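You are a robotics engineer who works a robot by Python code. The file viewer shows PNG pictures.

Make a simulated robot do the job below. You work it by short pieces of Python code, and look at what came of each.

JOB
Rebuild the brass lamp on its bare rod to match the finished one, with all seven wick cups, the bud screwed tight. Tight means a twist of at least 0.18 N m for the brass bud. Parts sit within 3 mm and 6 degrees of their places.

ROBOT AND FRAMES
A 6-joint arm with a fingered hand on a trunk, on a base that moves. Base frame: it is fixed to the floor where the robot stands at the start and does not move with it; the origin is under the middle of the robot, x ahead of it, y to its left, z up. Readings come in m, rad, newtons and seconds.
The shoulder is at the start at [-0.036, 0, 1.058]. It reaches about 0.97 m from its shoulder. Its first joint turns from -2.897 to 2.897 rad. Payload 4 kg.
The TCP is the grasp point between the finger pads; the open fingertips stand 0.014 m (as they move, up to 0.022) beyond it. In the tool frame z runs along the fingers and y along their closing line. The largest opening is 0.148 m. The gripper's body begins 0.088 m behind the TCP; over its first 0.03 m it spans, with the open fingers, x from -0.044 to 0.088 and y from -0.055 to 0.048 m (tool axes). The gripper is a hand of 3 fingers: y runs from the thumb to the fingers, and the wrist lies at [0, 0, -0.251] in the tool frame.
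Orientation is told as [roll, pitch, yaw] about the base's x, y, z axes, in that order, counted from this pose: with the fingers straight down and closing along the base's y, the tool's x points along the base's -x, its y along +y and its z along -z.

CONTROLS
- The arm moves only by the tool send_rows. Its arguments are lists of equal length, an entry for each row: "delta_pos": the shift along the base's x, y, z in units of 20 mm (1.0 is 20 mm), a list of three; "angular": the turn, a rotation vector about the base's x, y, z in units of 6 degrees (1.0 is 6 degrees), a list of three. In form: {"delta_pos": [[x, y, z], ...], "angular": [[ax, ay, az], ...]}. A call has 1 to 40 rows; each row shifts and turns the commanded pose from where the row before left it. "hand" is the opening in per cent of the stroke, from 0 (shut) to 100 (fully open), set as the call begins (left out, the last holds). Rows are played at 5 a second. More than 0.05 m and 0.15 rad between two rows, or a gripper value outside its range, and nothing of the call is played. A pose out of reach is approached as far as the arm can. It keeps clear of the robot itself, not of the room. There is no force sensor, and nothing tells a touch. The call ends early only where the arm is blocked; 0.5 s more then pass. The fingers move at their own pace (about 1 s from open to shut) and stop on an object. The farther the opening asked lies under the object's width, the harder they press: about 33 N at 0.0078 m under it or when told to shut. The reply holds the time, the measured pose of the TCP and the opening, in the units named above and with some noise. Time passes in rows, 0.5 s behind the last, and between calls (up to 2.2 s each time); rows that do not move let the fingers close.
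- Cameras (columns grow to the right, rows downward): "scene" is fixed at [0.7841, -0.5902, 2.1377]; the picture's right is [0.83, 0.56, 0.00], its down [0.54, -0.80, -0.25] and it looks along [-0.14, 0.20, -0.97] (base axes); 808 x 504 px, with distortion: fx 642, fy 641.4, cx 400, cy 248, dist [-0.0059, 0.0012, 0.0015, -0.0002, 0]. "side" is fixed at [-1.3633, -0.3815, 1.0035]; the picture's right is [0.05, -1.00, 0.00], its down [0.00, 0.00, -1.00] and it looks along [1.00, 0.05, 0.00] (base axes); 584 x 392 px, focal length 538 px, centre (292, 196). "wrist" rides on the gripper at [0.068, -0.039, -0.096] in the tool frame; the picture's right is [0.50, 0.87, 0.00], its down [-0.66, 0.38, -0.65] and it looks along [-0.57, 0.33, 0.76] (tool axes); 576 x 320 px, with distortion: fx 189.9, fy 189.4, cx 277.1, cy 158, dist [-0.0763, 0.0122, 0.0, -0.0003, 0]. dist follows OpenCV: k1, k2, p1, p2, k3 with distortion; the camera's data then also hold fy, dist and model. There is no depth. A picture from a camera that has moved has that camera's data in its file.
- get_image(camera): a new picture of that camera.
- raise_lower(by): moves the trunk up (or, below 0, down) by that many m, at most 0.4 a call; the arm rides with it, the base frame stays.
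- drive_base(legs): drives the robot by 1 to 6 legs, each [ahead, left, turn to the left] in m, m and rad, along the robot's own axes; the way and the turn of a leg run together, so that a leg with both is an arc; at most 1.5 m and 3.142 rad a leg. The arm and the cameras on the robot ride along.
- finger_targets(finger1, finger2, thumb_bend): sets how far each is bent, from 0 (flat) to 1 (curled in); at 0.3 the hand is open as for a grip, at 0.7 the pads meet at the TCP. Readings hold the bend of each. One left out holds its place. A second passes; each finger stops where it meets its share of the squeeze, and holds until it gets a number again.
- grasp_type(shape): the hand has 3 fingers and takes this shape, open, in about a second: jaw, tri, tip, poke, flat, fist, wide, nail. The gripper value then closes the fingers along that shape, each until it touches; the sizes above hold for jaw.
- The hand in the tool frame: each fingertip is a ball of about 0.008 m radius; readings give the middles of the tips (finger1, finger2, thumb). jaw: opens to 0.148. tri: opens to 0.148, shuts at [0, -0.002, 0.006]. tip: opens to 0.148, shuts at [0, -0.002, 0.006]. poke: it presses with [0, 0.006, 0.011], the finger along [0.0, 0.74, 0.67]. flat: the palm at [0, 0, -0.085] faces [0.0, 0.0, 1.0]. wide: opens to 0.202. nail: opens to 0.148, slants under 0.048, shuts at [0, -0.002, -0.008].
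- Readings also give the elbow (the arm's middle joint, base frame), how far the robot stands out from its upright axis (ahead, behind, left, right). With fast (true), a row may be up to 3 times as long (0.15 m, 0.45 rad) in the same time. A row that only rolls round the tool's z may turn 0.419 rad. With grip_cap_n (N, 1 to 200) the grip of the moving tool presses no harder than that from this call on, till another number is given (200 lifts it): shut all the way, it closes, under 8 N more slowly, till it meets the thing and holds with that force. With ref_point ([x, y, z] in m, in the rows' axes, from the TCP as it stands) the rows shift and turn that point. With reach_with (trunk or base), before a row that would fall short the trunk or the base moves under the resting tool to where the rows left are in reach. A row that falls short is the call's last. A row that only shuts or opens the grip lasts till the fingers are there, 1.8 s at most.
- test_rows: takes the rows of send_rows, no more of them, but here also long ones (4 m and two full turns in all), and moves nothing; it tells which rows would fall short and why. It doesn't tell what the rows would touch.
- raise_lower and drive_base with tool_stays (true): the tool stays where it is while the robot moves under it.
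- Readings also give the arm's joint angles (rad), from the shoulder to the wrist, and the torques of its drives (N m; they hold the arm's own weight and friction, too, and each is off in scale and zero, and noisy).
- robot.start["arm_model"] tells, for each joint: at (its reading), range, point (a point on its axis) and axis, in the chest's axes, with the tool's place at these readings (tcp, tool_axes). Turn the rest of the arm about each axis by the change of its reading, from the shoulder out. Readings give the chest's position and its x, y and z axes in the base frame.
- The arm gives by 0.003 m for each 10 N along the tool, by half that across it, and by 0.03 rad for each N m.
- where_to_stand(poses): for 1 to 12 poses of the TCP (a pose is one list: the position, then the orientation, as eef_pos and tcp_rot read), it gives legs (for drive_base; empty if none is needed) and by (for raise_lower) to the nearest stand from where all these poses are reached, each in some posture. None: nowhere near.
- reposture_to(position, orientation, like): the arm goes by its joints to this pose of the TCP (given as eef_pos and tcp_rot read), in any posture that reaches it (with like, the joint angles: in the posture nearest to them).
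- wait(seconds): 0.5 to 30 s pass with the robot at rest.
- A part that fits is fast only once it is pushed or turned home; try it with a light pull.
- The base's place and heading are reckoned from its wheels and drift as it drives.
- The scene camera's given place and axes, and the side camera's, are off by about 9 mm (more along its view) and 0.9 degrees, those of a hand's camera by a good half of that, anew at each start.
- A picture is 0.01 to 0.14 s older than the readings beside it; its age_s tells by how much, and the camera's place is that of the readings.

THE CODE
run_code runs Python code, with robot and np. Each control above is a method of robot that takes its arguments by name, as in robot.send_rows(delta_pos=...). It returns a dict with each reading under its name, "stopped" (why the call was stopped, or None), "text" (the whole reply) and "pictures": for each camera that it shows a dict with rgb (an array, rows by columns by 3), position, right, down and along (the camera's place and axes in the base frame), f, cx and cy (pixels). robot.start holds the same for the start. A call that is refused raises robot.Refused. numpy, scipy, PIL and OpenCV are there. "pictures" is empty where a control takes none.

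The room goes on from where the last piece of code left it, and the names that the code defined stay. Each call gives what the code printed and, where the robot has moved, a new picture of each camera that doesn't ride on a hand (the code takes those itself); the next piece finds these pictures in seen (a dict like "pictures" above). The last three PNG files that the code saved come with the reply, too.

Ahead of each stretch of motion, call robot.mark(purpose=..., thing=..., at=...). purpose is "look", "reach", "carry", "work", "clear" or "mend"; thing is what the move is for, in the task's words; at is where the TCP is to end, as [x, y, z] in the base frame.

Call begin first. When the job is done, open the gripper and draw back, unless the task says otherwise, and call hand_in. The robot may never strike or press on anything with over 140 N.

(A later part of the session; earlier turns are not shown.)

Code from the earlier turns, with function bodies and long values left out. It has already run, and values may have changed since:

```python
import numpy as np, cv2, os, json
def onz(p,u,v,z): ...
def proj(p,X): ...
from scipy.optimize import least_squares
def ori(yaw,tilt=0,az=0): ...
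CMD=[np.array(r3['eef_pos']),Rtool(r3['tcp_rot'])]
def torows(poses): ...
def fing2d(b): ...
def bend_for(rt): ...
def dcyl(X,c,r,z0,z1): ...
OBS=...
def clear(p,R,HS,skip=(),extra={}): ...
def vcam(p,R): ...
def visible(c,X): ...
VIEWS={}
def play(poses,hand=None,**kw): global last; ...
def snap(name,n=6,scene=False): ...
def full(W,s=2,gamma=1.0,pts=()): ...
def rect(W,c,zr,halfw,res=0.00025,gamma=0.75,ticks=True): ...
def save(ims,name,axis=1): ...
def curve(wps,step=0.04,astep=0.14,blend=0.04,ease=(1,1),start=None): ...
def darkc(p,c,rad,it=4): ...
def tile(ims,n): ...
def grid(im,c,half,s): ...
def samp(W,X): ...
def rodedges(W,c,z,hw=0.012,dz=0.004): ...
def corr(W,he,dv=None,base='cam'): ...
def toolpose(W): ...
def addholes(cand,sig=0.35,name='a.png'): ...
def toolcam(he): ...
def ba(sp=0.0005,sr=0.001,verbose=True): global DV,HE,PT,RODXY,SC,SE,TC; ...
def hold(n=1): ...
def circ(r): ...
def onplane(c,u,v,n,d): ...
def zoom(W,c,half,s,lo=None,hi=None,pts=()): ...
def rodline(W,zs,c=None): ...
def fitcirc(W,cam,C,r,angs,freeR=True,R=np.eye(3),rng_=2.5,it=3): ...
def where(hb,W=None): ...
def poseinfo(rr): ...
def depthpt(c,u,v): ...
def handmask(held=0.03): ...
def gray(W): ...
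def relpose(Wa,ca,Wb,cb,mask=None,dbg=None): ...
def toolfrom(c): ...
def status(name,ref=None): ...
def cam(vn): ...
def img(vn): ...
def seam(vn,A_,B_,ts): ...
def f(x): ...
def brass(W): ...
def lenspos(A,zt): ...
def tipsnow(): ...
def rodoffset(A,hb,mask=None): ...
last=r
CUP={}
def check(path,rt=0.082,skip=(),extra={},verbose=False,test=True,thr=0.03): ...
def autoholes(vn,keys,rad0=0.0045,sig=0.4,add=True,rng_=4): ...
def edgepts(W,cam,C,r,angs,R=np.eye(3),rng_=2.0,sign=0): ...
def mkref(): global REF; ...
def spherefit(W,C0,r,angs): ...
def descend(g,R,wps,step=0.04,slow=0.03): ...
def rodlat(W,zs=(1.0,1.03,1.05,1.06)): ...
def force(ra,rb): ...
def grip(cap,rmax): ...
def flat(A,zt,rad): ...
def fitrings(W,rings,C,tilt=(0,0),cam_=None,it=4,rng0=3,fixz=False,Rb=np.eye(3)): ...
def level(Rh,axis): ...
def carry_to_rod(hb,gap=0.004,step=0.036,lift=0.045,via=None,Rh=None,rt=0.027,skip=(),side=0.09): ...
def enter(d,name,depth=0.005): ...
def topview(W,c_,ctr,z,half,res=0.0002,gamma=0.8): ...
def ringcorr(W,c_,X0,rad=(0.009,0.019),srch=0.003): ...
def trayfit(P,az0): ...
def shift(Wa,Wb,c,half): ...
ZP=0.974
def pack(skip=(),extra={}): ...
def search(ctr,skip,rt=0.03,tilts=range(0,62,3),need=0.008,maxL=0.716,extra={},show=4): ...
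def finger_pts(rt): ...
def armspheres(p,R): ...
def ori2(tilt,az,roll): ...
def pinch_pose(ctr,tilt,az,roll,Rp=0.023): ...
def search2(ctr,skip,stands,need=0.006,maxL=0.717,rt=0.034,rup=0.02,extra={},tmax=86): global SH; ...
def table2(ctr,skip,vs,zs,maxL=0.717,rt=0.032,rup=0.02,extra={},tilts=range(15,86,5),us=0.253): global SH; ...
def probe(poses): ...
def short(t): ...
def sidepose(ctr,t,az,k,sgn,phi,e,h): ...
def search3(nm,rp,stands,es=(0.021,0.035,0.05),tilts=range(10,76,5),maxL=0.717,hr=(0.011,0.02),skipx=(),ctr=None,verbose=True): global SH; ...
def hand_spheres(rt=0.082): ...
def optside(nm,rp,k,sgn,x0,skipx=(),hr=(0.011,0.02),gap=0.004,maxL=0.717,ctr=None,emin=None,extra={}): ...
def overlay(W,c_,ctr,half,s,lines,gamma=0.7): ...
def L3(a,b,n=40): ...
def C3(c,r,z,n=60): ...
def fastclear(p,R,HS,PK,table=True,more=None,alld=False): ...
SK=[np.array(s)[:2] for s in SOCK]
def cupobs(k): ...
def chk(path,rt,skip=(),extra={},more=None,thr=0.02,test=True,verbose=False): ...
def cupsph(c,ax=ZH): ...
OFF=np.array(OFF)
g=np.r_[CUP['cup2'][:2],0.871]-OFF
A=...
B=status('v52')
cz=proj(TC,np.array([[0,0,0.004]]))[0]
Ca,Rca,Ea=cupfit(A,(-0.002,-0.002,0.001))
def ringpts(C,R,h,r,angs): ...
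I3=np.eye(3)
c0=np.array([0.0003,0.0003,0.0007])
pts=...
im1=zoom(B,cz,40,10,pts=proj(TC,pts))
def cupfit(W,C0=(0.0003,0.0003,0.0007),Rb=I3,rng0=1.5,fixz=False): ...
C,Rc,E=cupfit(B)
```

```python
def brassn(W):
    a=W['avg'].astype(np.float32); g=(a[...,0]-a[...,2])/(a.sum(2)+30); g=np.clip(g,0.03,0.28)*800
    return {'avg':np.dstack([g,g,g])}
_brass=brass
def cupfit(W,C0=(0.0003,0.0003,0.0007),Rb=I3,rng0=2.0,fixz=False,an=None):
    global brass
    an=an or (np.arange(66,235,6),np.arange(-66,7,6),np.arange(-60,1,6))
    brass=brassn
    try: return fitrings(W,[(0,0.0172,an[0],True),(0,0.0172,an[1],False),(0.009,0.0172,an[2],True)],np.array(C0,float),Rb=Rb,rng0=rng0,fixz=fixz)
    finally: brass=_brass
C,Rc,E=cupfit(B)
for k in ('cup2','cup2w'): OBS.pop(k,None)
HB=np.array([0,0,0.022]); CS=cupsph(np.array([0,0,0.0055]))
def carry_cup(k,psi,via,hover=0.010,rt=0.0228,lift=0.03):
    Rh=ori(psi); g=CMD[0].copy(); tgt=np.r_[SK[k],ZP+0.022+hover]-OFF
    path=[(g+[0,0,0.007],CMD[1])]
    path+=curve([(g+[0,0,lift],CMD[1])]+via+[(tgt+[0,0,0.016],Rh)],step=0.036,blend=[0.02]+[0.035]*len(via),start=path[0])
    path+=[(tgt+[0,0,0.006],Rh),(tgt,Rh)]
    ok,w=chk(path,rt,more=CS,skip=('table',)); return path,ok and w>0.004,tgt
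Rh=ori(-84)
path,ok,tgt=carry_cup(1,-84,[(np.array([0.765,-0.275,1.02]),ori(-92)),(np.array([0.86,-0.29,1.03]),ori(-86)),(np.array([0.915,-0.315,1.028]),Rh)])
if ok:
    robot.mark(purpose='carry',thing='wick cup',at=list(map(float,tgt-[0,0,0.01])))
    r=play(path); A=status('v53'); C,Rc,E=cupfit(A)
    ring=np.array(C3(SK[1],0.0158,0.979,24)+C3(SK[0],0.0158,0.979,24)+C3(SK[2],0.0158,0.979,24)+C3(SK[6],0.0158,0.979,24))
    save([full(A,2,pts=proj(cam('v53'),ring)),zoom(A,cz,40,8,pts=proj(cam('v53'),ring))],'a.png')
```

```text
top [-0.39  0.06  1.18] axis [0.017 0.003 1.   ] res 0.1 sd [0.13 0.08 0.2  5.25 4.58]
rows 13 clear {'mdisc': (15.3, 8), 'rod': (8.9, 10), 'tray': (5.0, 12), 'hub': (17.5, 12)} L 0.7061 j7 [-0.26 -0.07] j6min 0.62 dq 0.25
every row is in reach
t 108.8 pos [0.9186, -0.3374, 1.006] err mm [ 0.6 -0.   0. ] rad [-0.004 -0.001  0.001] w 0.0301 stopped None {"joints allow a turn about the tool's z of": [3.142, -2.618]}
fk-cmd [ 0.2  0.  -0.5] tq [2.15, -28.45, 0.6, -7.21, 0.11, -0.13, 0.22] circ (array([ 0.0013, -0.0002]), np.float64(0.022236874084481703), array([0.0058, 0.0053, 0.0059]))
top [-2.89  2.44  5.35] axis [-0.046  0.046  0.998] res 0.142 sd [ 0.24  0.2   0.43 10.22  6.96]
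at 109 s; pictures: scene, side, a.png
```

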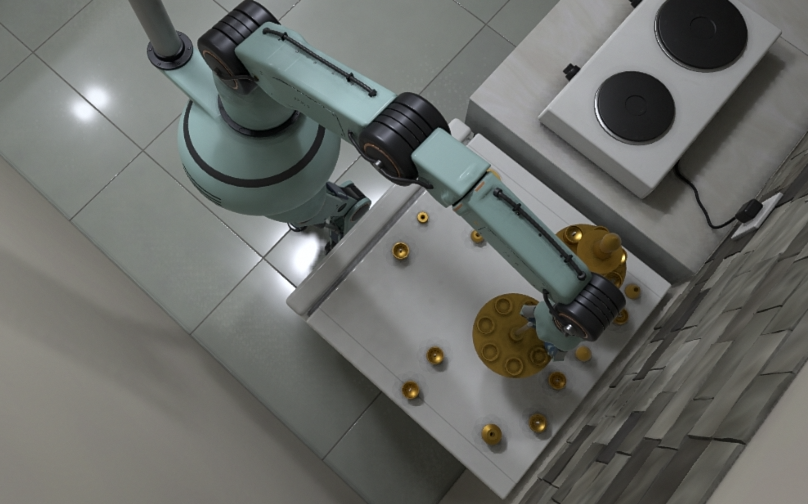

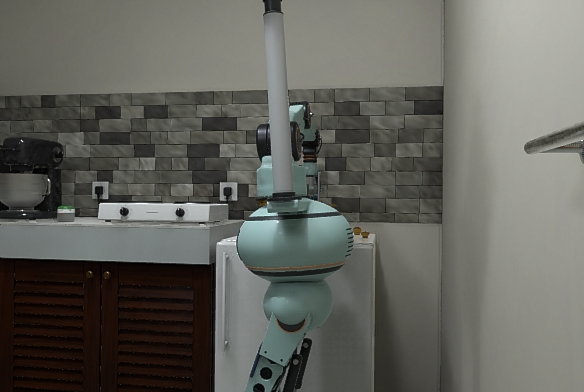

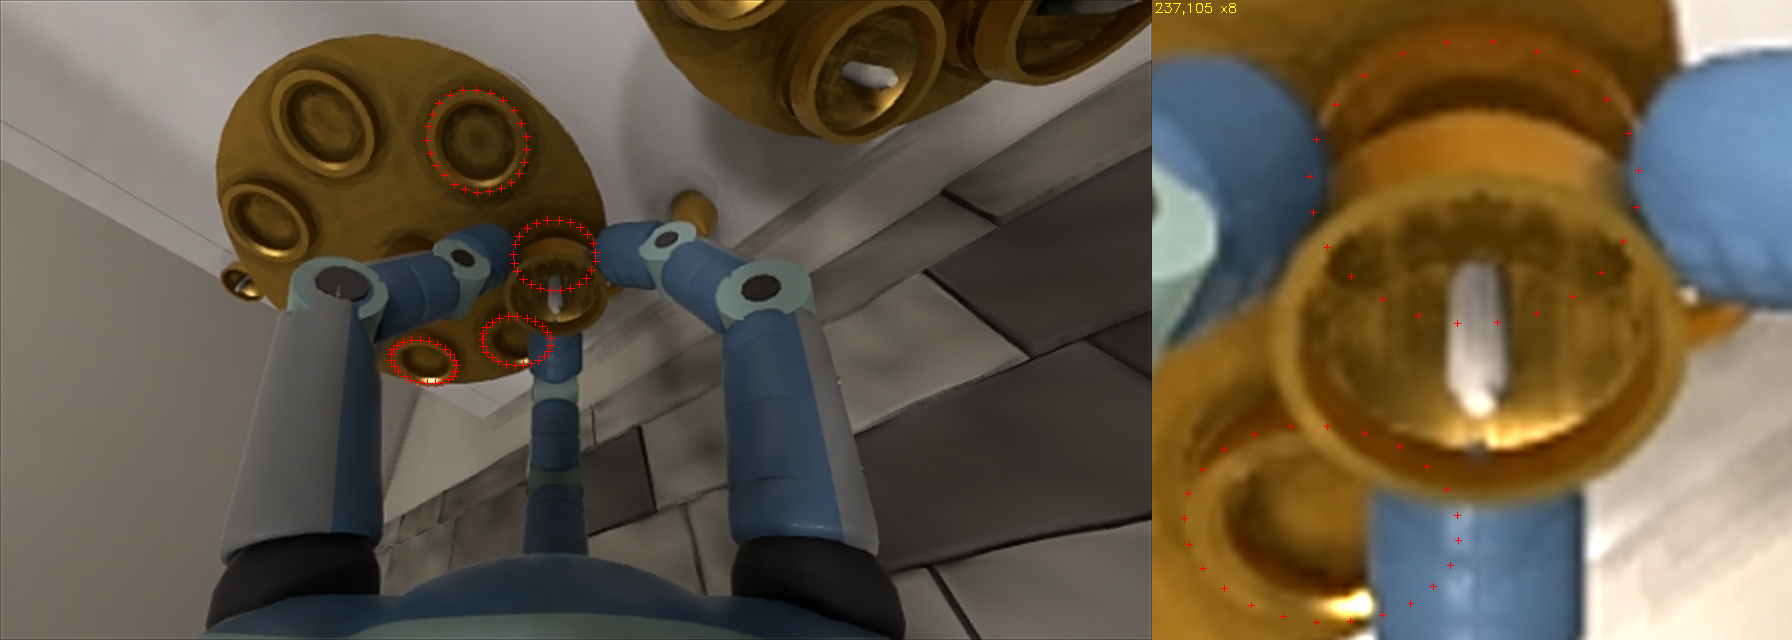

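```python
def sockfit(W,c_,ks,z=0.979):
    "tray centre and turn from the outer top edges of the given socket rings"
    out=[]
    for k in ks:
        X=np.r_[SK[k],z]; x=X.copy()
        for it in range(3):
            dirn=np.degrees(np.arctan2(*(x[:2]-c_['position'][:2])[::-1]))
            an=np.r_[np.arange(-70,71,10)+dirn]
            E=edgepts(W,c_,x,0.0135,an,I3,1.5); P=np.array([onz(c_,u,v,z) for u,v,_ in E])
            s=least_squares(lambda c:(np.linalg.norm(P[:,:2]-c,axis=1)-0.0135)/1e-4,x[:2],loss='soft_l1',x_scale=1e-3); x[:2]=s.x
        out.append(x[:2]-SK[k])
    return np.round(np.array(out)*1e3,1)
print(sockfit(A,cam('v53'),(2,3,4)))
w_,p_,R_=where(HB,A); print('foot-socket',np.round((w_[:2]-SK[1])*1e3,1),w_[2])
def seat(d=(0,0),depth=0.010):
    r0=last; p0=CMD[0]+np.r_[d,0]
    r=play([(p0-[0,0,z],CMD[1]) for z in (depth*0.4,depth*0.8,depth)]); F=force(r0,r); print('force',F,'circ',circ(r)); return F
if np.abs(w_[:2]-SK[1]).max()<0.0015:
    F=seat(); A2=status('v54'); save([zoom(A,cz,40,8),zoom(A2,cz,40,8)],'a.png')
```

```text
[[ 0.2 -0.3]
 [-0.  -0.7]
 [-0.  -1.1]]
foot-socket [0.  0.8] 0.9832980836658736
t 109.8 pos [0.9183, -0.3363, 0.9943] err mm [ 0.3  1.1 -1.7] rad [-0.004 -0.001  0.001] w 0.0301 stopped None {"joints allow a turn about the tool's z of": [3.142, -2.618]}
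force [ 0.6  0.1 -0.2] circ (array([ 0.0013, -0.0002]), np.float64(0.022236874084481703), array([0.0058, 0.0053, 0.0059]))
fk-cmd [ 0.5  0.4 -1.3] tq [2.5, -27.89, 0.61, -7.65, 0.11, 0.07, 0.13] circ (array([ 0.0013, -0.0002]), np.float64(0.022236874084481703), array([0.0058, 0.0053, 0.0059]))
at 110 s; pictures: scene, side, a.png
```

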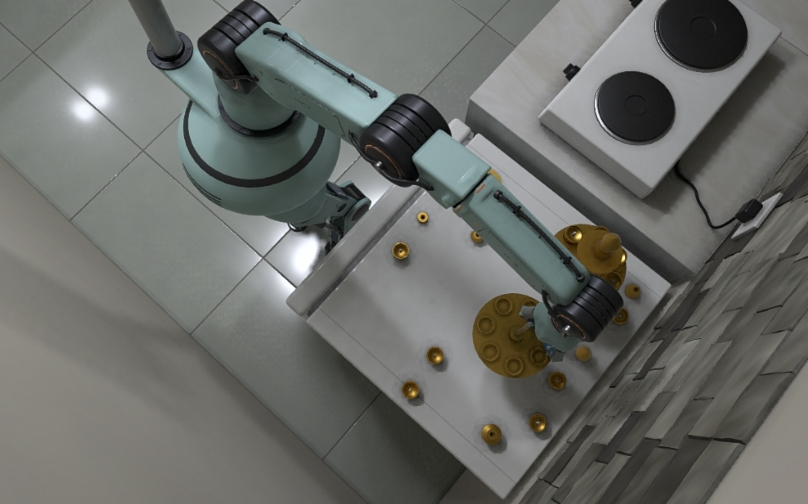

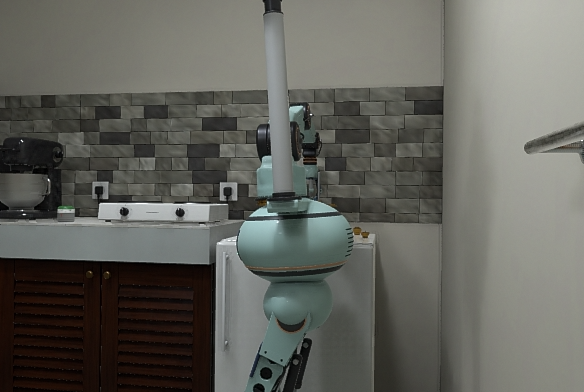

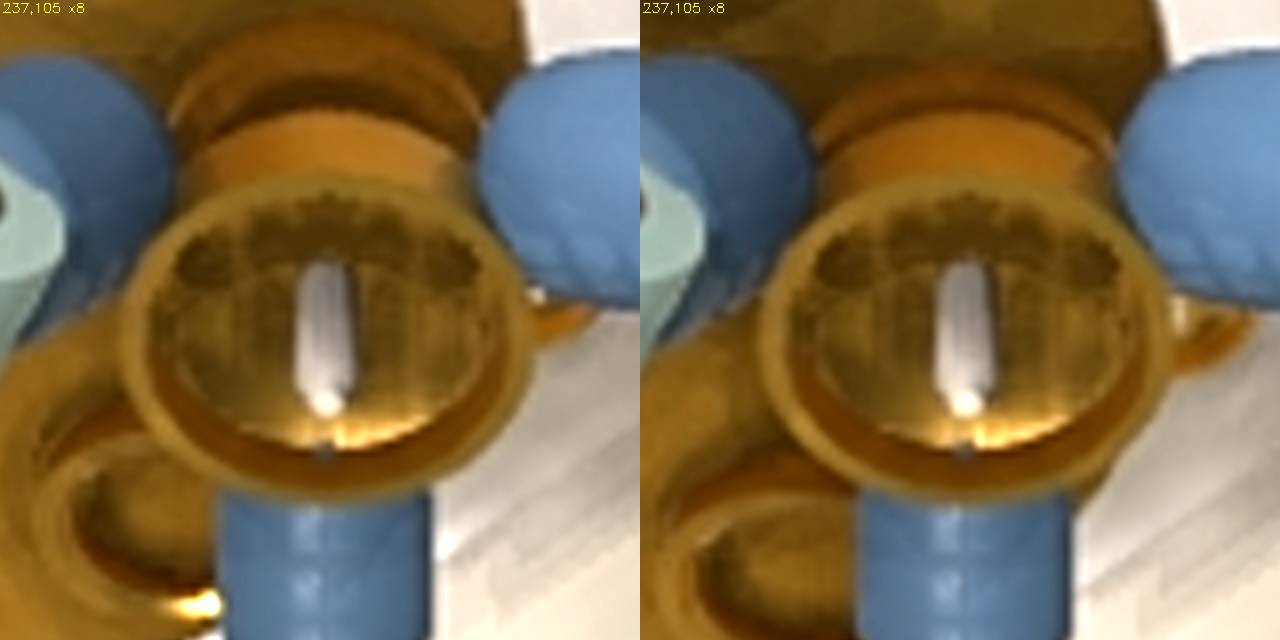

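```python
robot.mark(purpose='clear',thing='wick cup',at=list(map(float,CMD[0]+[0,0,0.04])))
r=play(hold(),hand=31); A3=status('v55'); C,Rc,E=cupfit(A3,(0,0,0.002))
def seated(W,vn,k,half=40,s=8):
    c_=cam(vn); X=np.r_[SK[k],ZP+0.021]; Rw=np.diag([1,-1,-1.])
    pts=np.r_[ringpts(X,Rw,0,0.0172,range(0,360,20)),[X+[0,0,0.009]]]
    return zoom(W,proj(c_,X[None])[0],half,s,pts=proj(c_,pts))
save([zoom(A2,cz,40,8),zoom(A3,cz,40,8),seated(A3,'v55',1)],'a.png')
```

```text
t 110.8 pos [0.9182, -0.3365, 0.9944] err mm [ 0.2  0.9 -1.6] rad [-0.004 -0.001  0.001] w 0.0452 stopped None {"joints allow a turn about the tool's z of": [3.142, -2.618]}
fk-cmd [ 0.5  0.4 -1.3] tq [2.3, -27.73, 0.55, -6.85, 0.07, -0.07, 0.18] circ (array([ 0.0005, -0.0009]), np.float64(0.030303467113184327), array([0.0056, 0.0063, 0.0061]))
top [-4.11  2.69  6.14] axis [-0.053  0.102  0.993] res 0.324 sd [ 0.2   0.12  0.31 10.56  7.73]
at 111 s; pictures: scene, side, a.png
```

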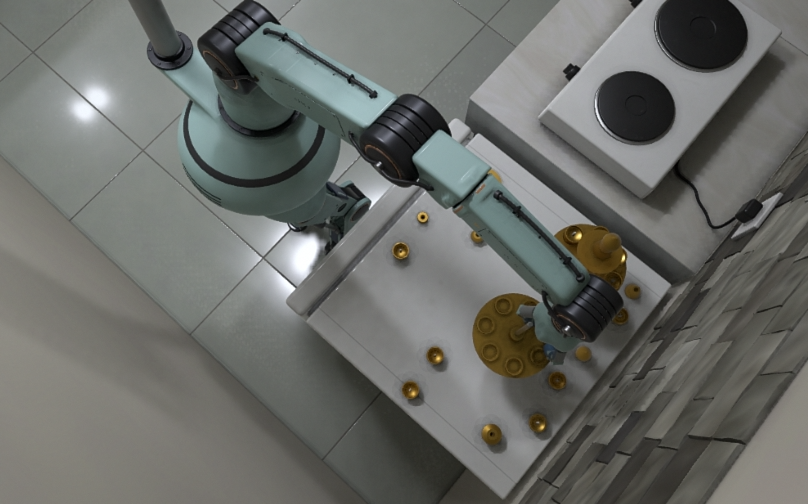

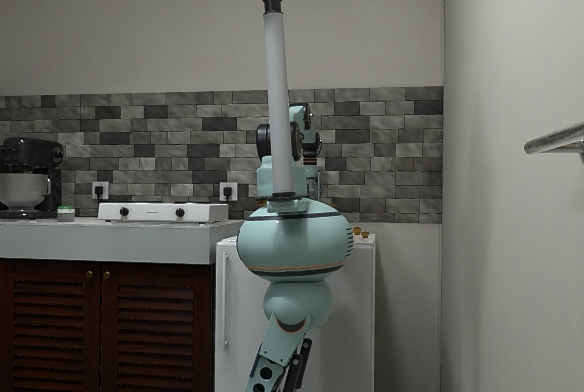

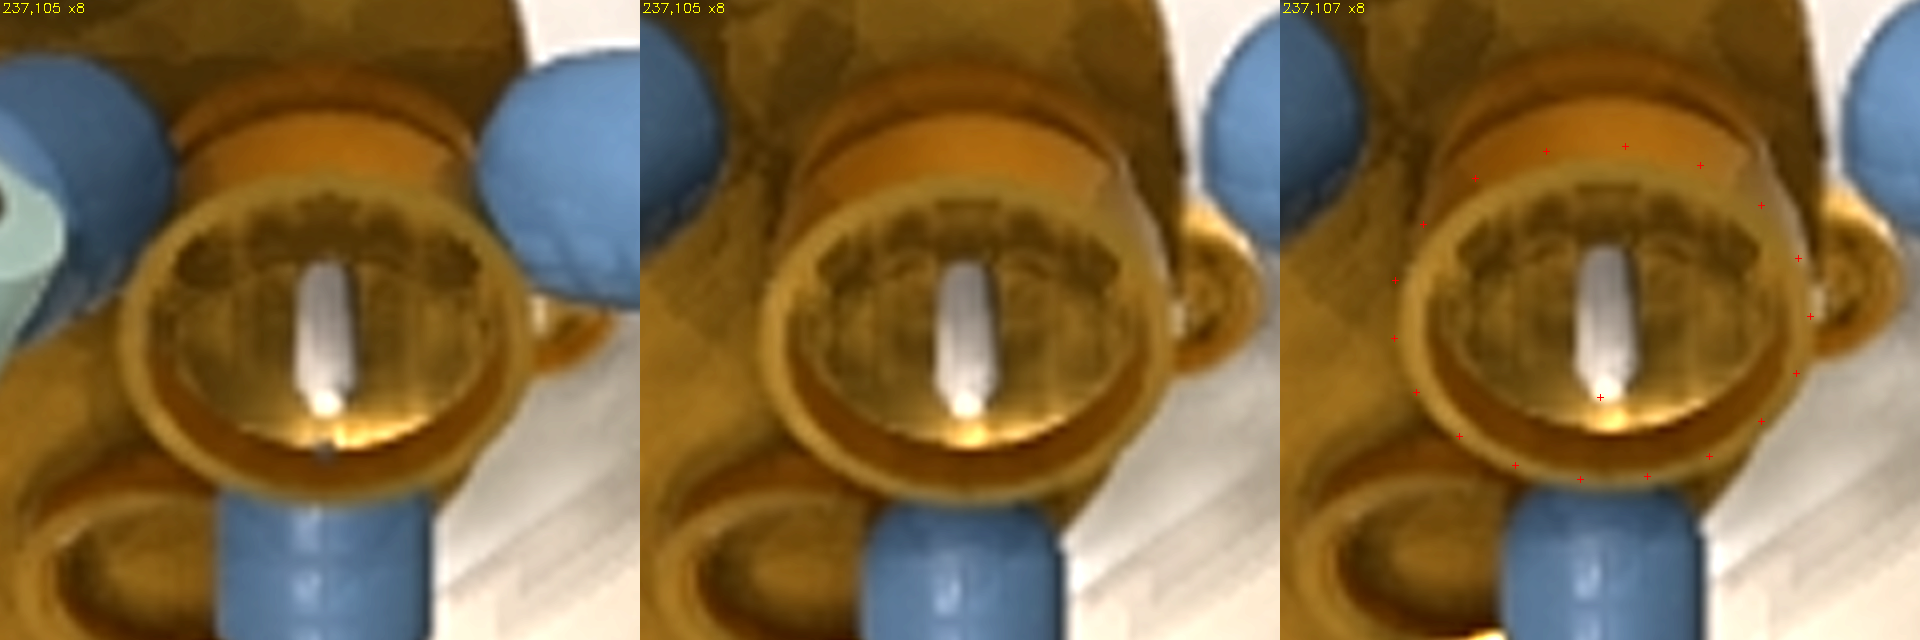

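```python
OBS.update(cupobs(1))
def bestpsi(k,rng,rt=0.030):
    HS=hand_spheres(rt); PK=pack(('tray',)); res=[(fastclear(np.r_[SK[k],ZP+0.022],ori(ps),HS,PK)[:2],ps) for ps in rng]
    b=max(res,key=lambda a:a[0][0]); print('socket',k,b); return b[1]
ps2=bestpsi(2,range(-110,-80))
Rh=ori(-85); g=np.r_[CUP['cup1'][:2],0.871]-OFF-[0.001,0,0]; p0=CMD[0].copy()
path=[(p0+[0,0,0.008],CMD[1])]
st=path[0]; _c=CMD[:]; CMD[0],CMD[1]=st
path+=descend(g,Rh,[(p0+[0,0,0.04],CMD[1]),(np.array([0.905,-0.30,1.05]),ori(-85)),(np.array([0.80,-0.29,1.05]),Rh),(np.r_[g[:2]+[0.02,0.005],0.97],Rh)],step=0.042)
CMD[0],CMD[1]=_c
ok,w=chk(path,0.0355,skip=('cup1w',))
```

```text
socket 2 ((np.float64(0.00506909307281511), 'hub'), -95)
rows 16 clear {'mdisc': (15.7, 3), 'rod': (8.9, 0), 'cup1': (9.2, 15), 'stack': (18.6, 0), 'tray': (5.0, 0), 'hub': (11.4, 0), 's1': (9.8, 0), 'table': (8.0, 15)} L 0.7063 j7 [-0.57 -0.21] j6min 0.28 dq 0.3
every row is in reach
at 111 s; pictures: scene, side
```

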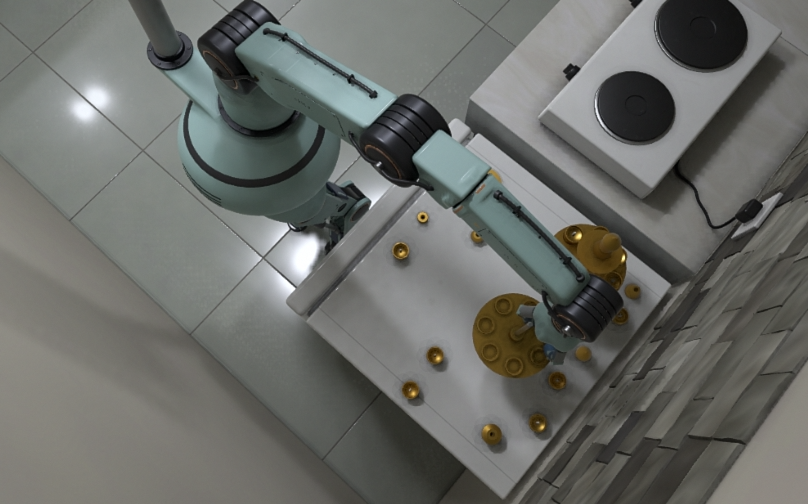

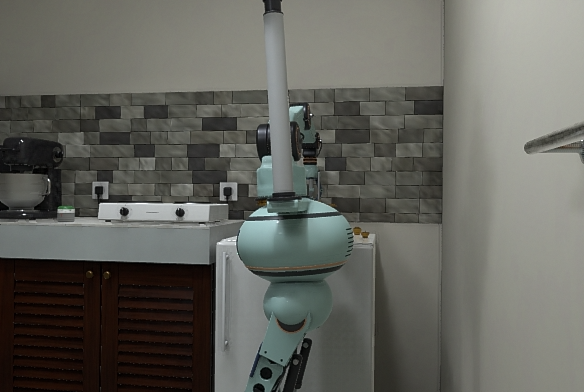

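```python
def cupcheck(A):
    C,Rc,E=cupfit(A,rng0=3.5,fixz=True); return C
robot.mark(purpose='reach',thing='wick cup',at=list(map(float,g)))
r=play(path,hand=38); A=status('v56'); C=cupcheck(A)
if np.hypot(*C[:2])<0.005 and r['stopped'] is None:
    okg=grip(10,0.0265); B=status('v57'); C,Rc,E=cupfit(B)
    save([zoom(A,cz,40,8),zoom(B,cz,40,8,pts=E)],'a.png')
else: save(zoom(A,cz,40,8),'a.png')
```

```text
t 114.4 pos [0.6019, -0.3346, 0.8703] err mm [ 1.4  0.7 -0.7] rad [-0.002 -0.     0.001] w 0.056 stopped None {"joints allow a turn about the tool's z of": [3.491, -2.443]}
fk-cmd [1.1 0.5 0.1] tq [1.05, -17.03, 0.62, -2.65, 0.11, -0.11, 0.15] circ (array([-0.0003,  0.0002]), np.float64(0.03664179981019161), array([0.0067, 0.0062, 0.006 ]))
top [-1.35  0.97  0.7 ] axis [ 0.029 -0.005  1.   ] res 0.119 sd [0.03 0.05 0.01 4.09 2.7 ]
t 115.9 pos [0.6017, -0.3346, 0.8701] err mm [ 1.2  0.7 -0.9] rad [-0.002 -0.     0.001] w 0.0284 stopped None {"joints allow a turn about the tool's z of": [3.491, -2.443]}
grip [-0.0011  0.0009] 0.0228 [0.006  0.0062 0.006 ]
fk-cmd [ 0.1  0.9 -0.1] tq [1.13, -17.53, 0.56, -3.59, 0.18, -0.09, 0.15] circ (array([-0.0011,  0.0009]), np.float64(0.02276618591621969), array([0.006 , 0.0062, 0.006 ]))
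top [-2.    1.02  5.57] axis [-0.4    0.281  0.872] res 0.351 sd [ 0.21  0.13  0.29 24.42 18.25]
at 116 s; pictures: scene, side, a.png
```

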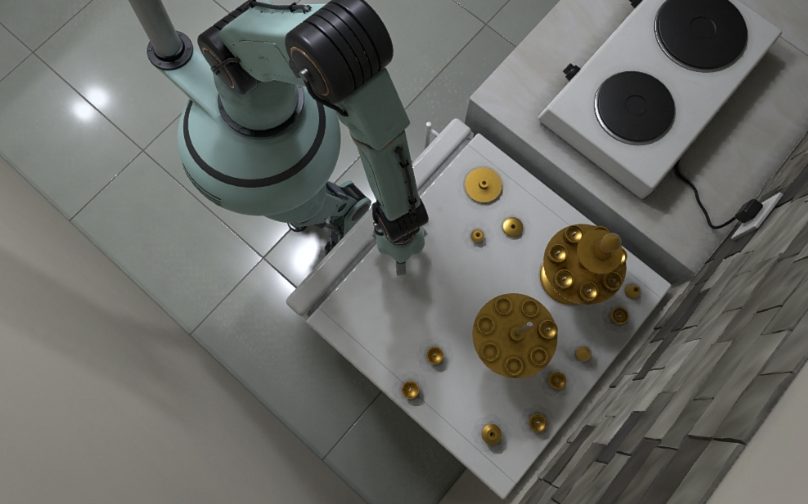

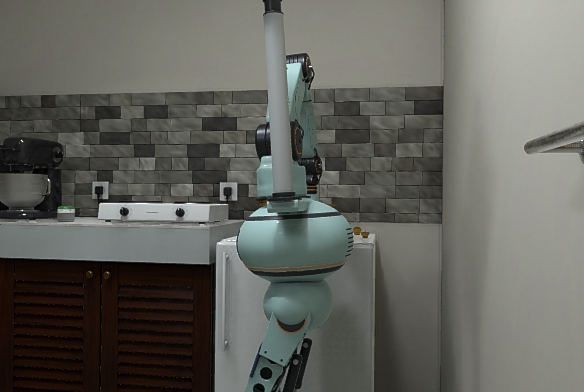

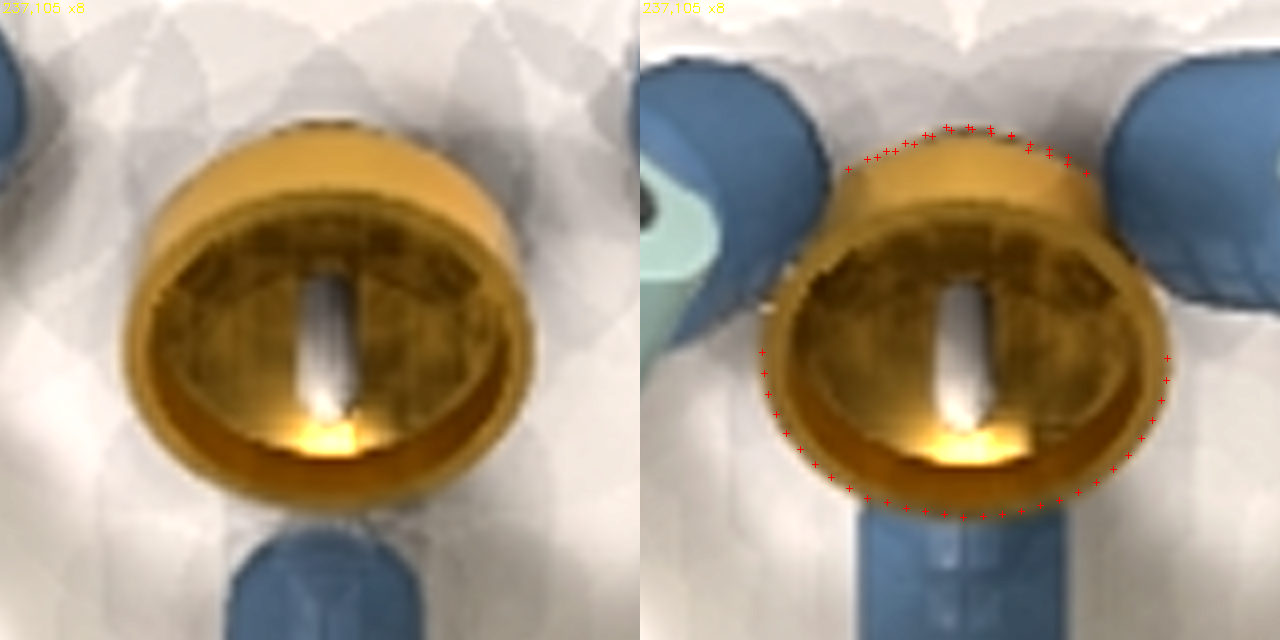

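```python
for k in ('cup1','cup1w'): OBS.pop(k,None)
Rh=ori(ps2)
path,ok,tgt=carry_cup(2,ps2,[(np.array([0.66,-0.32,0.98]),ori(-88)),(np.array([0.79,-0.285,1.03]),ori(-93)),(np.array([0.866,-0.300,1.032]),Rh)],lift=0.04)
def hoverview(vn,k,ks):
    A=status(vn); c_=cam(vn); print('rings',sockfit(A,c_,ks).tolist()); cc=circ(last)[0]
    w_,p_,R_=where(np.r_[cc,0.022],A); print('foot-socket',np.round((w_[:2]-SK[k])*1e3,1),round(w_[2],4),'by cmd',np.round(((CMD[0]+OFF+CMD[1]@np.r_[cc,0.022])[:2]-SK[k])*1e3,1))
    ring=np.concatenate([C3(SK[j],0.0158,0.979,24) for j in range(7)])
    save([full(A,2,pts=proj(c_,ring)),zoom(A,cz,40,8,pts=np.r_[proj(c_,ring),proj(TC,ringpts(np.r_[cc,0.0007],I3,0,0.0172,range(0,360,30)))])],'a.png'); return A,w_[:2]-SK[k]
if ok:
    robot.mark(purpose='carry',thing='wick cup',at=list(map(float,tgt-[0,0,0.01])))
    r=play(path); A,d=hoverview('v58',2,(3,4))
```

```text
rows 15 clear {'mtray': (18.5, 14), 'rod': (6.5, 12), 'tray': (5.0, 14), 'hub': (13.2, 14), 's1': (9.9, 14)} L 0.6601 j7 [-0.55 -0.05] j6min 0.3 dq 0.18
every row is in reach
t 119.3 pos [0.8751, -0.3181, 1.0042] err mm [ 1.7 -0.2 -1.8] rad [ 0.     0.002 -0.001] w 0.0292 stopped None {"joints allow a turn about the tool's z of": [2.967, -2.793]}
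fk-cmd [ 1.7  0.3 -0.5] tq [1.72, -27.19, 0.68, -7.26, 0.1, -0.17, 0.16] circ (array([-0.0011,  0.0021]), np.float64(0.022256893421846093), array([0.006 , 0.0062, 0.0066]))
rings [[-1.2, 1.5], [-0.8, -0.3]]
foot-socket [ 3.5 -2.8] 0.9835 by cmd [ 2.  -1.3]
at 119 s; pictures: scene, side, a.png
```

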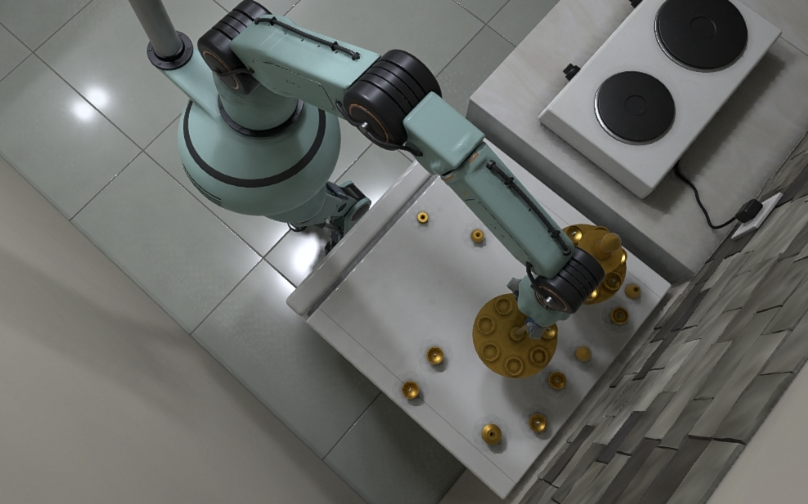

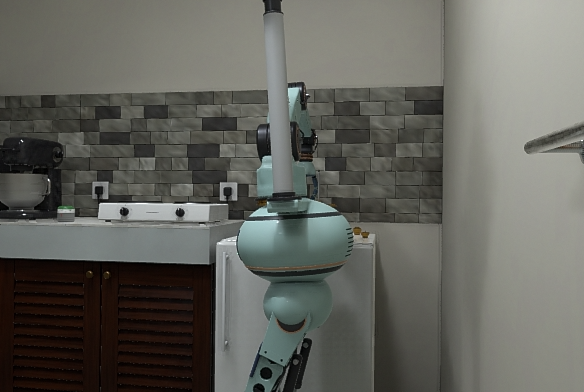

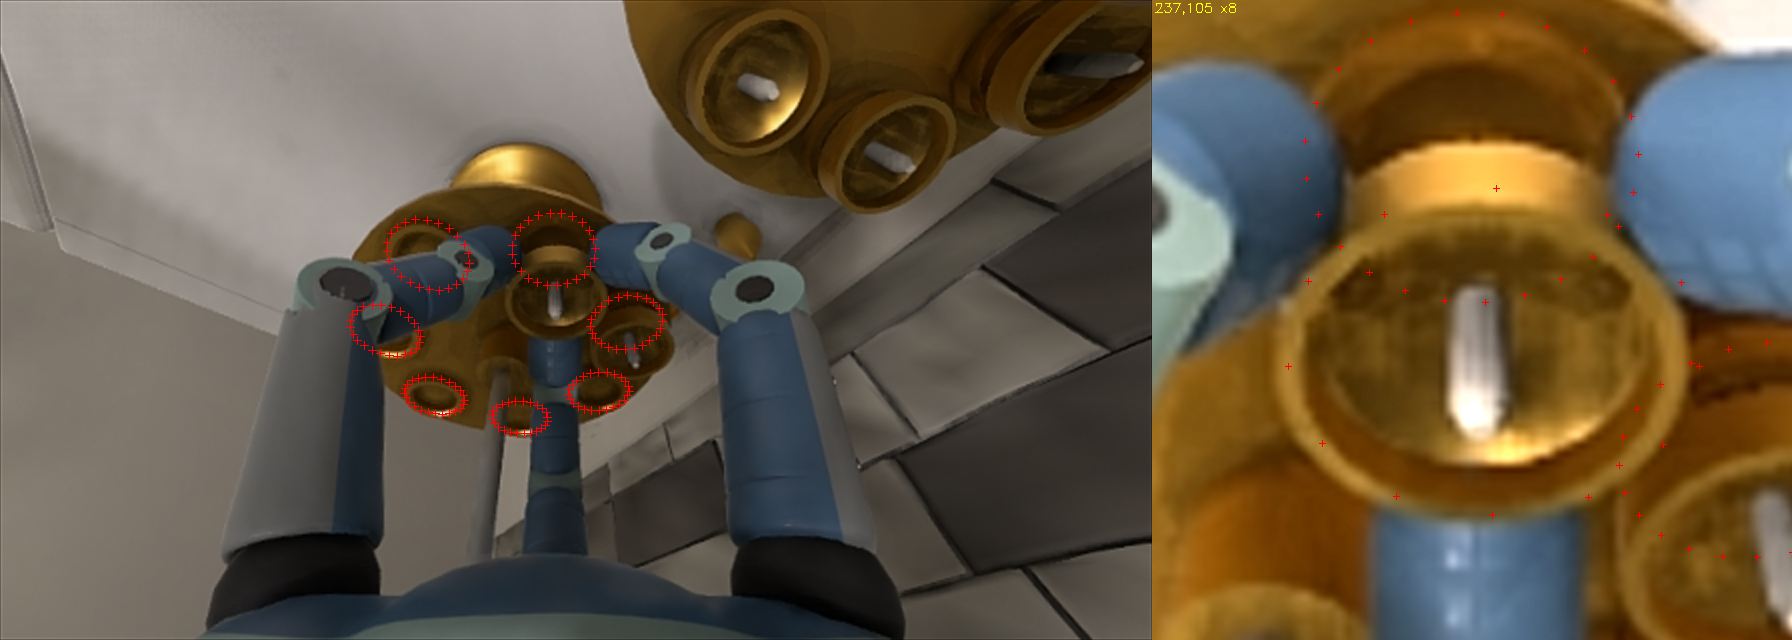

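```python
def seat(d=(0,0),depth=0.0105):
    r0=last; p0=CMD[0]+np.r_[d,0]; zs=(0.002,0.005,0.0085,depth) if np.hypot(*d)>0.0015 else (depth*0.4,depth*0.8,depth)
    r=play([(p0-[0,0,z],CMD[1]) for z in zs]); F=force(r0,r); print('force',F,'circ',circ(r)); return F
F=seat((-0.0029,0.0029)); A2=status('v59'); save([zoom(VIEWS['v54'],cz,40,8),zoom(A2,cz,40,8)],'a.png')
```

```text
t 120.4 pos [0.8709, -0.3153, 0.9955] err mm [ 0.4 -0.3  0. ] rad [ 0.     0.002 -0.001] w 0.0293 stopped None {"joints allow a turn about the tool's z of": [2.967, -2.793]}
force [ 0.9 -0.7  2.4] circ (array([-0.0011,  0.0021]), np.float64(0.022256893421846093), array([0.006 , 0.0062, 0.0066]))
fk-cmd [0.4 0.2 0.8] tq [1.37, -25.39, 0.47, -6.24, 0.24, 0.08, 0.21] circ (array([-0.0011,  0.0021]), np.float64(0.022256893421846093), array([0.006 , 0.0062, 0.0066]))
at 120 s; pictures: scene, side, a.png
```

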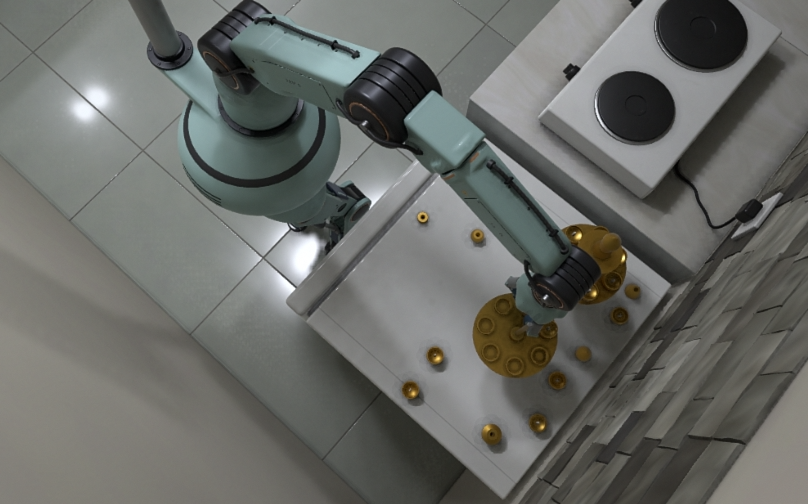

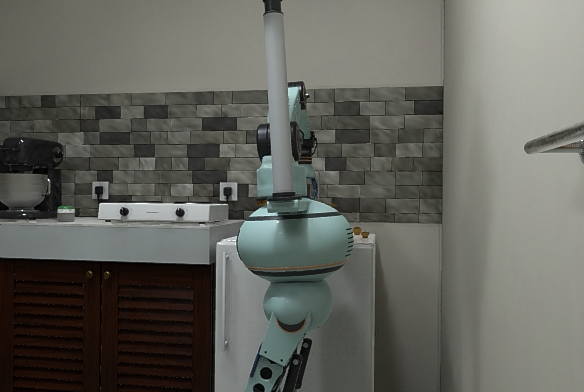

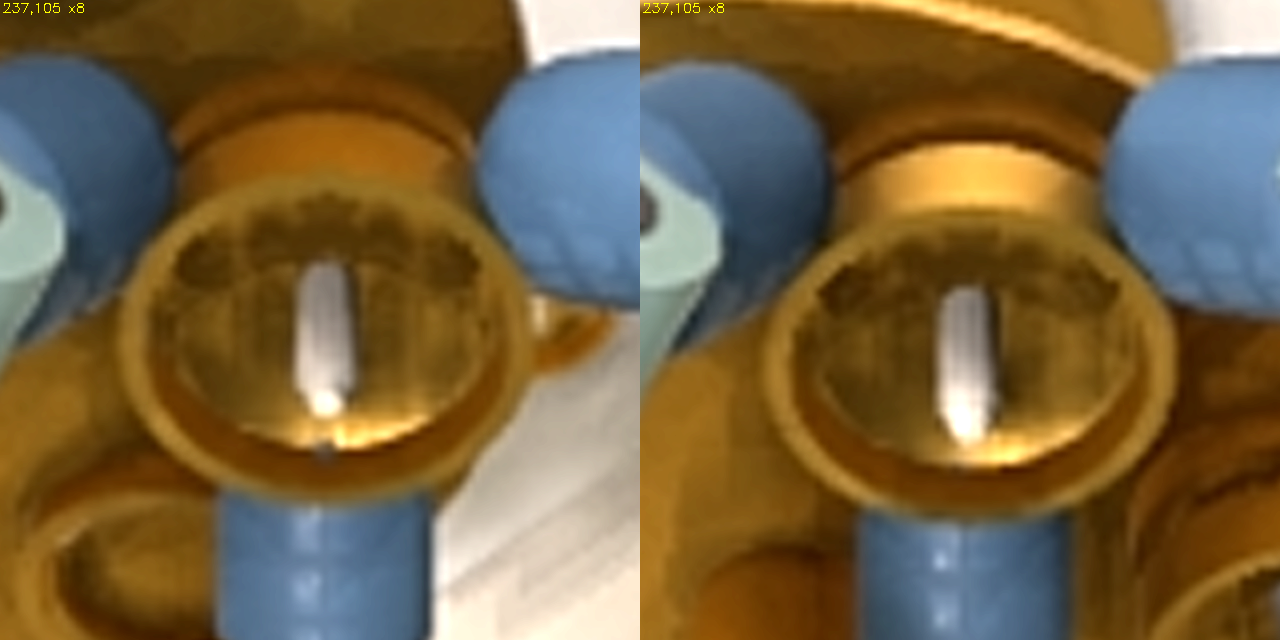

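```python
robot.mark(purpose='clear',thing='wick cup',at=list(map(float,CMD[0]+[0,0,0.04])))
r=play(hold(),hand=30); A3=status('v60'); OBS.update(cupobs(2))
save([zoom(A2,cz,40,8),zoom(A3,cz,40,8),seated(A3,'v60',2)],'a.png')
def leave_to(g,Rh,via,rise=0.04,step=0.042,slow=0.03):
    p0=CMD[0].copy(); st=(p0+[0,0,0.008],CMD[1]); _c=CMD[:]; CMD[0],CMD[1]=st
    try: path=[st]+descend(g,Rh,[(p0+[0,0,rise],st[1])]+via,step=step,slow=slow)
    finally: CMD[0],CMD[1]=_c
    return path
ps3=bestpsi(3,range(-60,-30))
Rh=ori(-50); g=np.r_[CUP['cup3'][:2],0.871]-OFF-[0.001,0,0]
path=leave_to(g,Rh,[(np.array([0.83,-0.30,1.05]),ori(-88)),(np.array([0.775,-0.37,1.05]),ori(-70)),(np.r_[g[:2]+[-0.014,-0.008],1.015],Rh)])
ok,w=chk(path,0.0345,skip=('cup3w',))
```

```text
t 121.4 pos [0.8707, -0.3151, 0.9955] err mm [ 0.2 -0.1  0. ] rad [ 0.     0.002 -0.001] w 0.0441 stopped None {"joints allow a turn about the tool's z of": [2.967, -2.793]}
fk-cmd [0.4 0.3 0.8] tq [2.04, -24.99, 0.41, -7.11, 0.1, 0.0, 0.15] circ (array([-0.0007,  0.0006]), np.float64(0.030483675725914535), array([0.0058, 0.0058, 0.0061]))
socket 3 ((np.float64(0.005161002463496005), 's2'), -43)
rows 15 clear {'mtray': (5.9, 0), 'rod': (-0.6, 2), 'cup3': (7.9, 14), 'stack': (16.6, 0), 'tray': (4.5, 0), 'hub': (4.6, 0), 'mwick': (18.4, 0), 's1': (7.3, 0), 's2': (5.0, 0), 's2w': (19.1, 1), 'table': (8.0, 14)} L 0.6568 j7 [-1.17 -0.06] j6min 0.76 dq 0.2
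every row is in reach
at 121 s; pictures: scene, side, a.png
```

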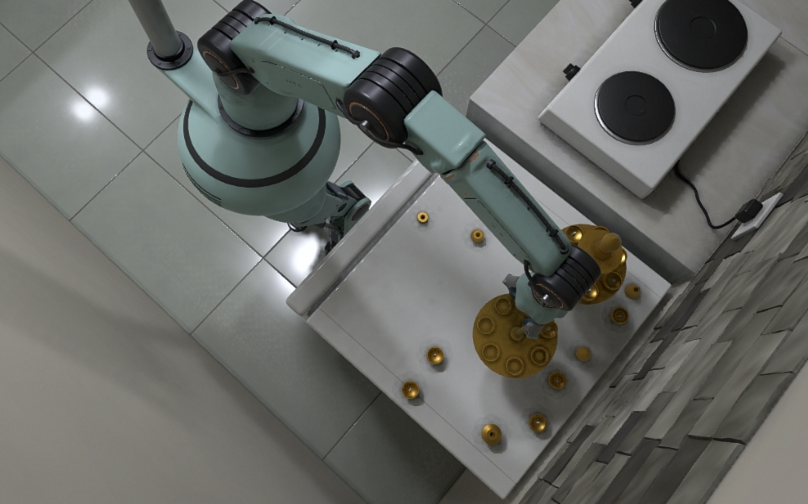

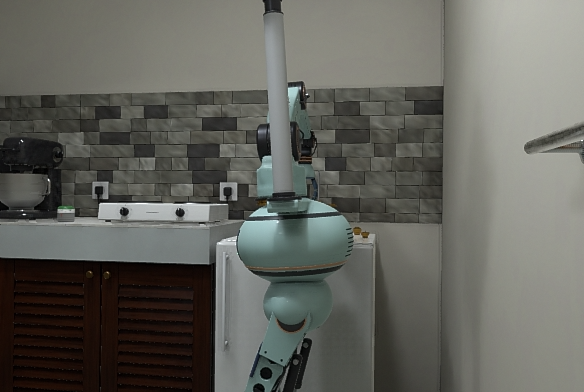

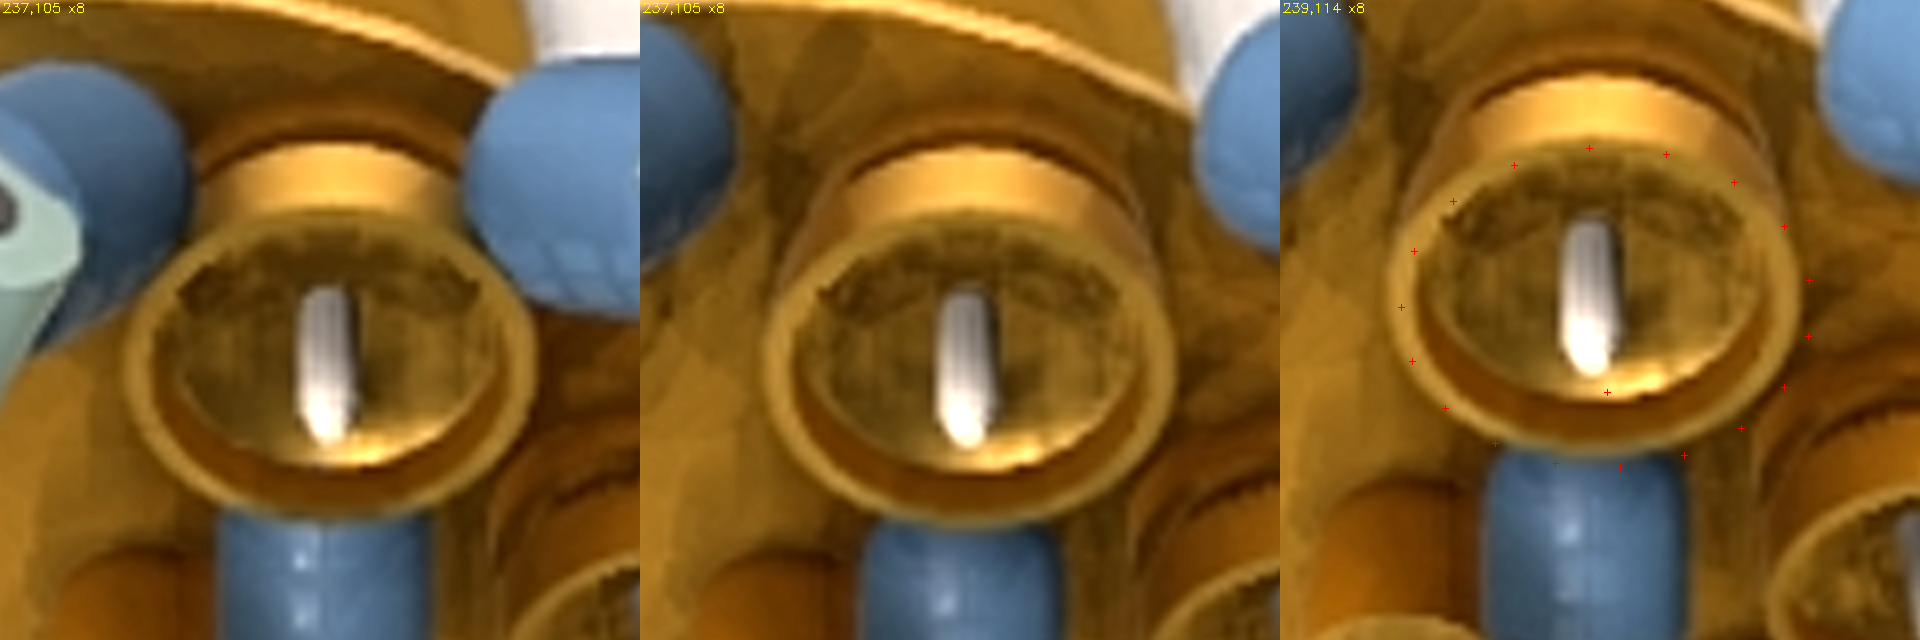

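```python
path=leave_to(g,Rh,[(np.array([0.866,-0.295,1.045]),ori(-95)),(np.array([0.82,-0.295,1.05]),ori(-90)),(np.array([0.77,-0.37,1.05]),ori(-70)),(np.r_[g[:2]+[-0.014,-0.008],1.015],Rh)],rise=0.035)
ok,w=chk(path,0.0335,skip=('cup3w',))
if ok and w>0.004:
    robot.mark(purpose='reach',thing='wick cup',at=list(map(float,g)))
    r=play(path,hand=35); A=status('v61'); C=cupcheck(A)
    if np.hypot(*C[:2])<0.005 and r['stopped'] is None:
        okg=grip(10,0.0265); B=status('v62')
        save([zoom(A,cz,40,8),zoom(B,cz,40,8)],'a.png')
    else: save(zoom(A,cz,40,8),'a.png')
```

```text
rows 16 clear {'mtray': (6.3, 0), 'rod': (4.5, 2), 'cup3': (6.9, 15), 'stack': (16.8, 0), 'tray': (4.5, 0), 'hub': (5.0, 0), 'mwick': (18.9, 0), 's1': (7.3, 0), 's2': (4.0, 0), 's2w': (18.0, 1), 'table': (8.0, 15)} L 0.6569 j7 [-1.17 -0.06] j6min 0.76 dq 0.19
every row is in reach
at 121 s; pictures: scene, side
```

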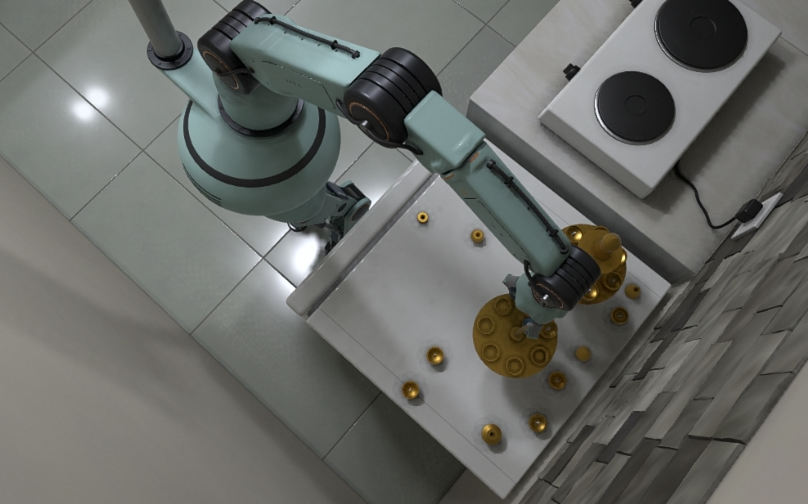

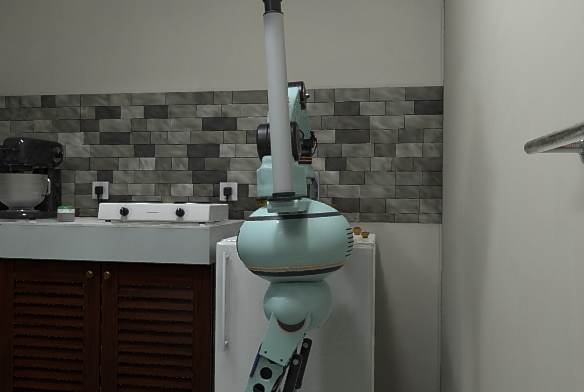

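```python
def go_from(pre,g,Rh,via,step=0.042,slow=0.03):
    _c=CMD[:]; CMD[0],CMD[1]=pre[-1]
    try: path=list(pre)+descend(g,Rh,via,step=step,slow=slow)
    finally: CMD[0],CMD[1]=_c
    return path
p0=CMD[0].copy(); R_=CMD[1].copy()
pre=[(p0+[0,0,0.010],R_),(p0+[0,0.001,0.030],R_),(p0+[-0.003,0.013,0.046],R_),(p0+[-0.016,0.022,0.053],R_)]
path=go_from(pre,g,Rh,[(np.array([0.80,-0.30,1.05]),ori(-88)),(np.array([0.765,-0.38,1.05]),ori(-70)),(np.r_[g[:2]+[-0.014,-0.008],1.015],Rh)])
ok,w=chk(path,0.0345,skip=('cup3w',))
if ok and w>0.004:
    robot.mark(purpose='reach',thing='wick cup',at=list(map(float,g)))
    r=play(path,hand=36); A=status('v61'); C=cupcheck(A)
    if np.hypot(*C[:2])<0.005 and r['stopped'] is None:
        okg=grip(10,0.0265); B=status('v62')
        save([zoom(A,cz,40,8),zoom(B,cz,40,8)],'a.png')
    else: save(zoom(A,cz,40,8),'a.png')
```

```text
rows 17 clear {'mtray': (6.2, 0), 'mdisc': (18.9, 3), 'rod': (5.1, 0), 'cup3': (7.9, 16), 'stack': (17.0, 0), 'tray': (5.0, 0), 'hub': (4.8, 0), 'mwick': (18.6, 0), 's1': (7.5, 0), 's2': (5.0, 0), 's2w': (18.9, 1), 'table': (8.0, 16)} L 0.6574 j7 [-1.17 -0.03] j6min 0.76 dq 0.21
every row is in reach
t 125.2 pos [0.7764, -0.4754, 0.8718] err mm [0.  1.  0.8] rad [ 0.001 -0.006 -0.005] w 0.0514 stopped None {"joints allow a turn about the tool's z of": [4.189, -1.745]}
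fk-cmd [0.8 0.3 0.3] tq [1.96, -24.41, 0.57, -5.11, 0.17, -0.13, 0.12] circ (array([-0.0002,  0.0005]), np.float64(0.03414224411459738), array([0.0061, 0.0057, 0.0061]))
top [ 2.12 -0.27  0.72] axis [ 0.031 -0.01   0.999] res 0.131 sd [0.04 0.05 0.01 4.68 3.12]
t 126.5 pos [0.7763, -0.4754, 0.8717] err mm [-0.1  1.   0.7] rad [ 0.001 -0.006 -0.005] w 0.0295 stopped None {"joints allow a turn about the tool's z of": [4.189, -1.745]}
grip [0.0012 0.0002] 0.0227 [0.006  0.0058 0.0061]
fk-cmd [-0.1  0.6 -0.3] tq [2.16, -24.71, 0.38, -6.01, 0.08, -0.16, 0.15] circ (array([0.0012, 0.0002]), np.float64(0.022717785118466883), array([0.006 , 0.0058, 0.0061]))
at 127 s; pictures: scene, side, a.png
```

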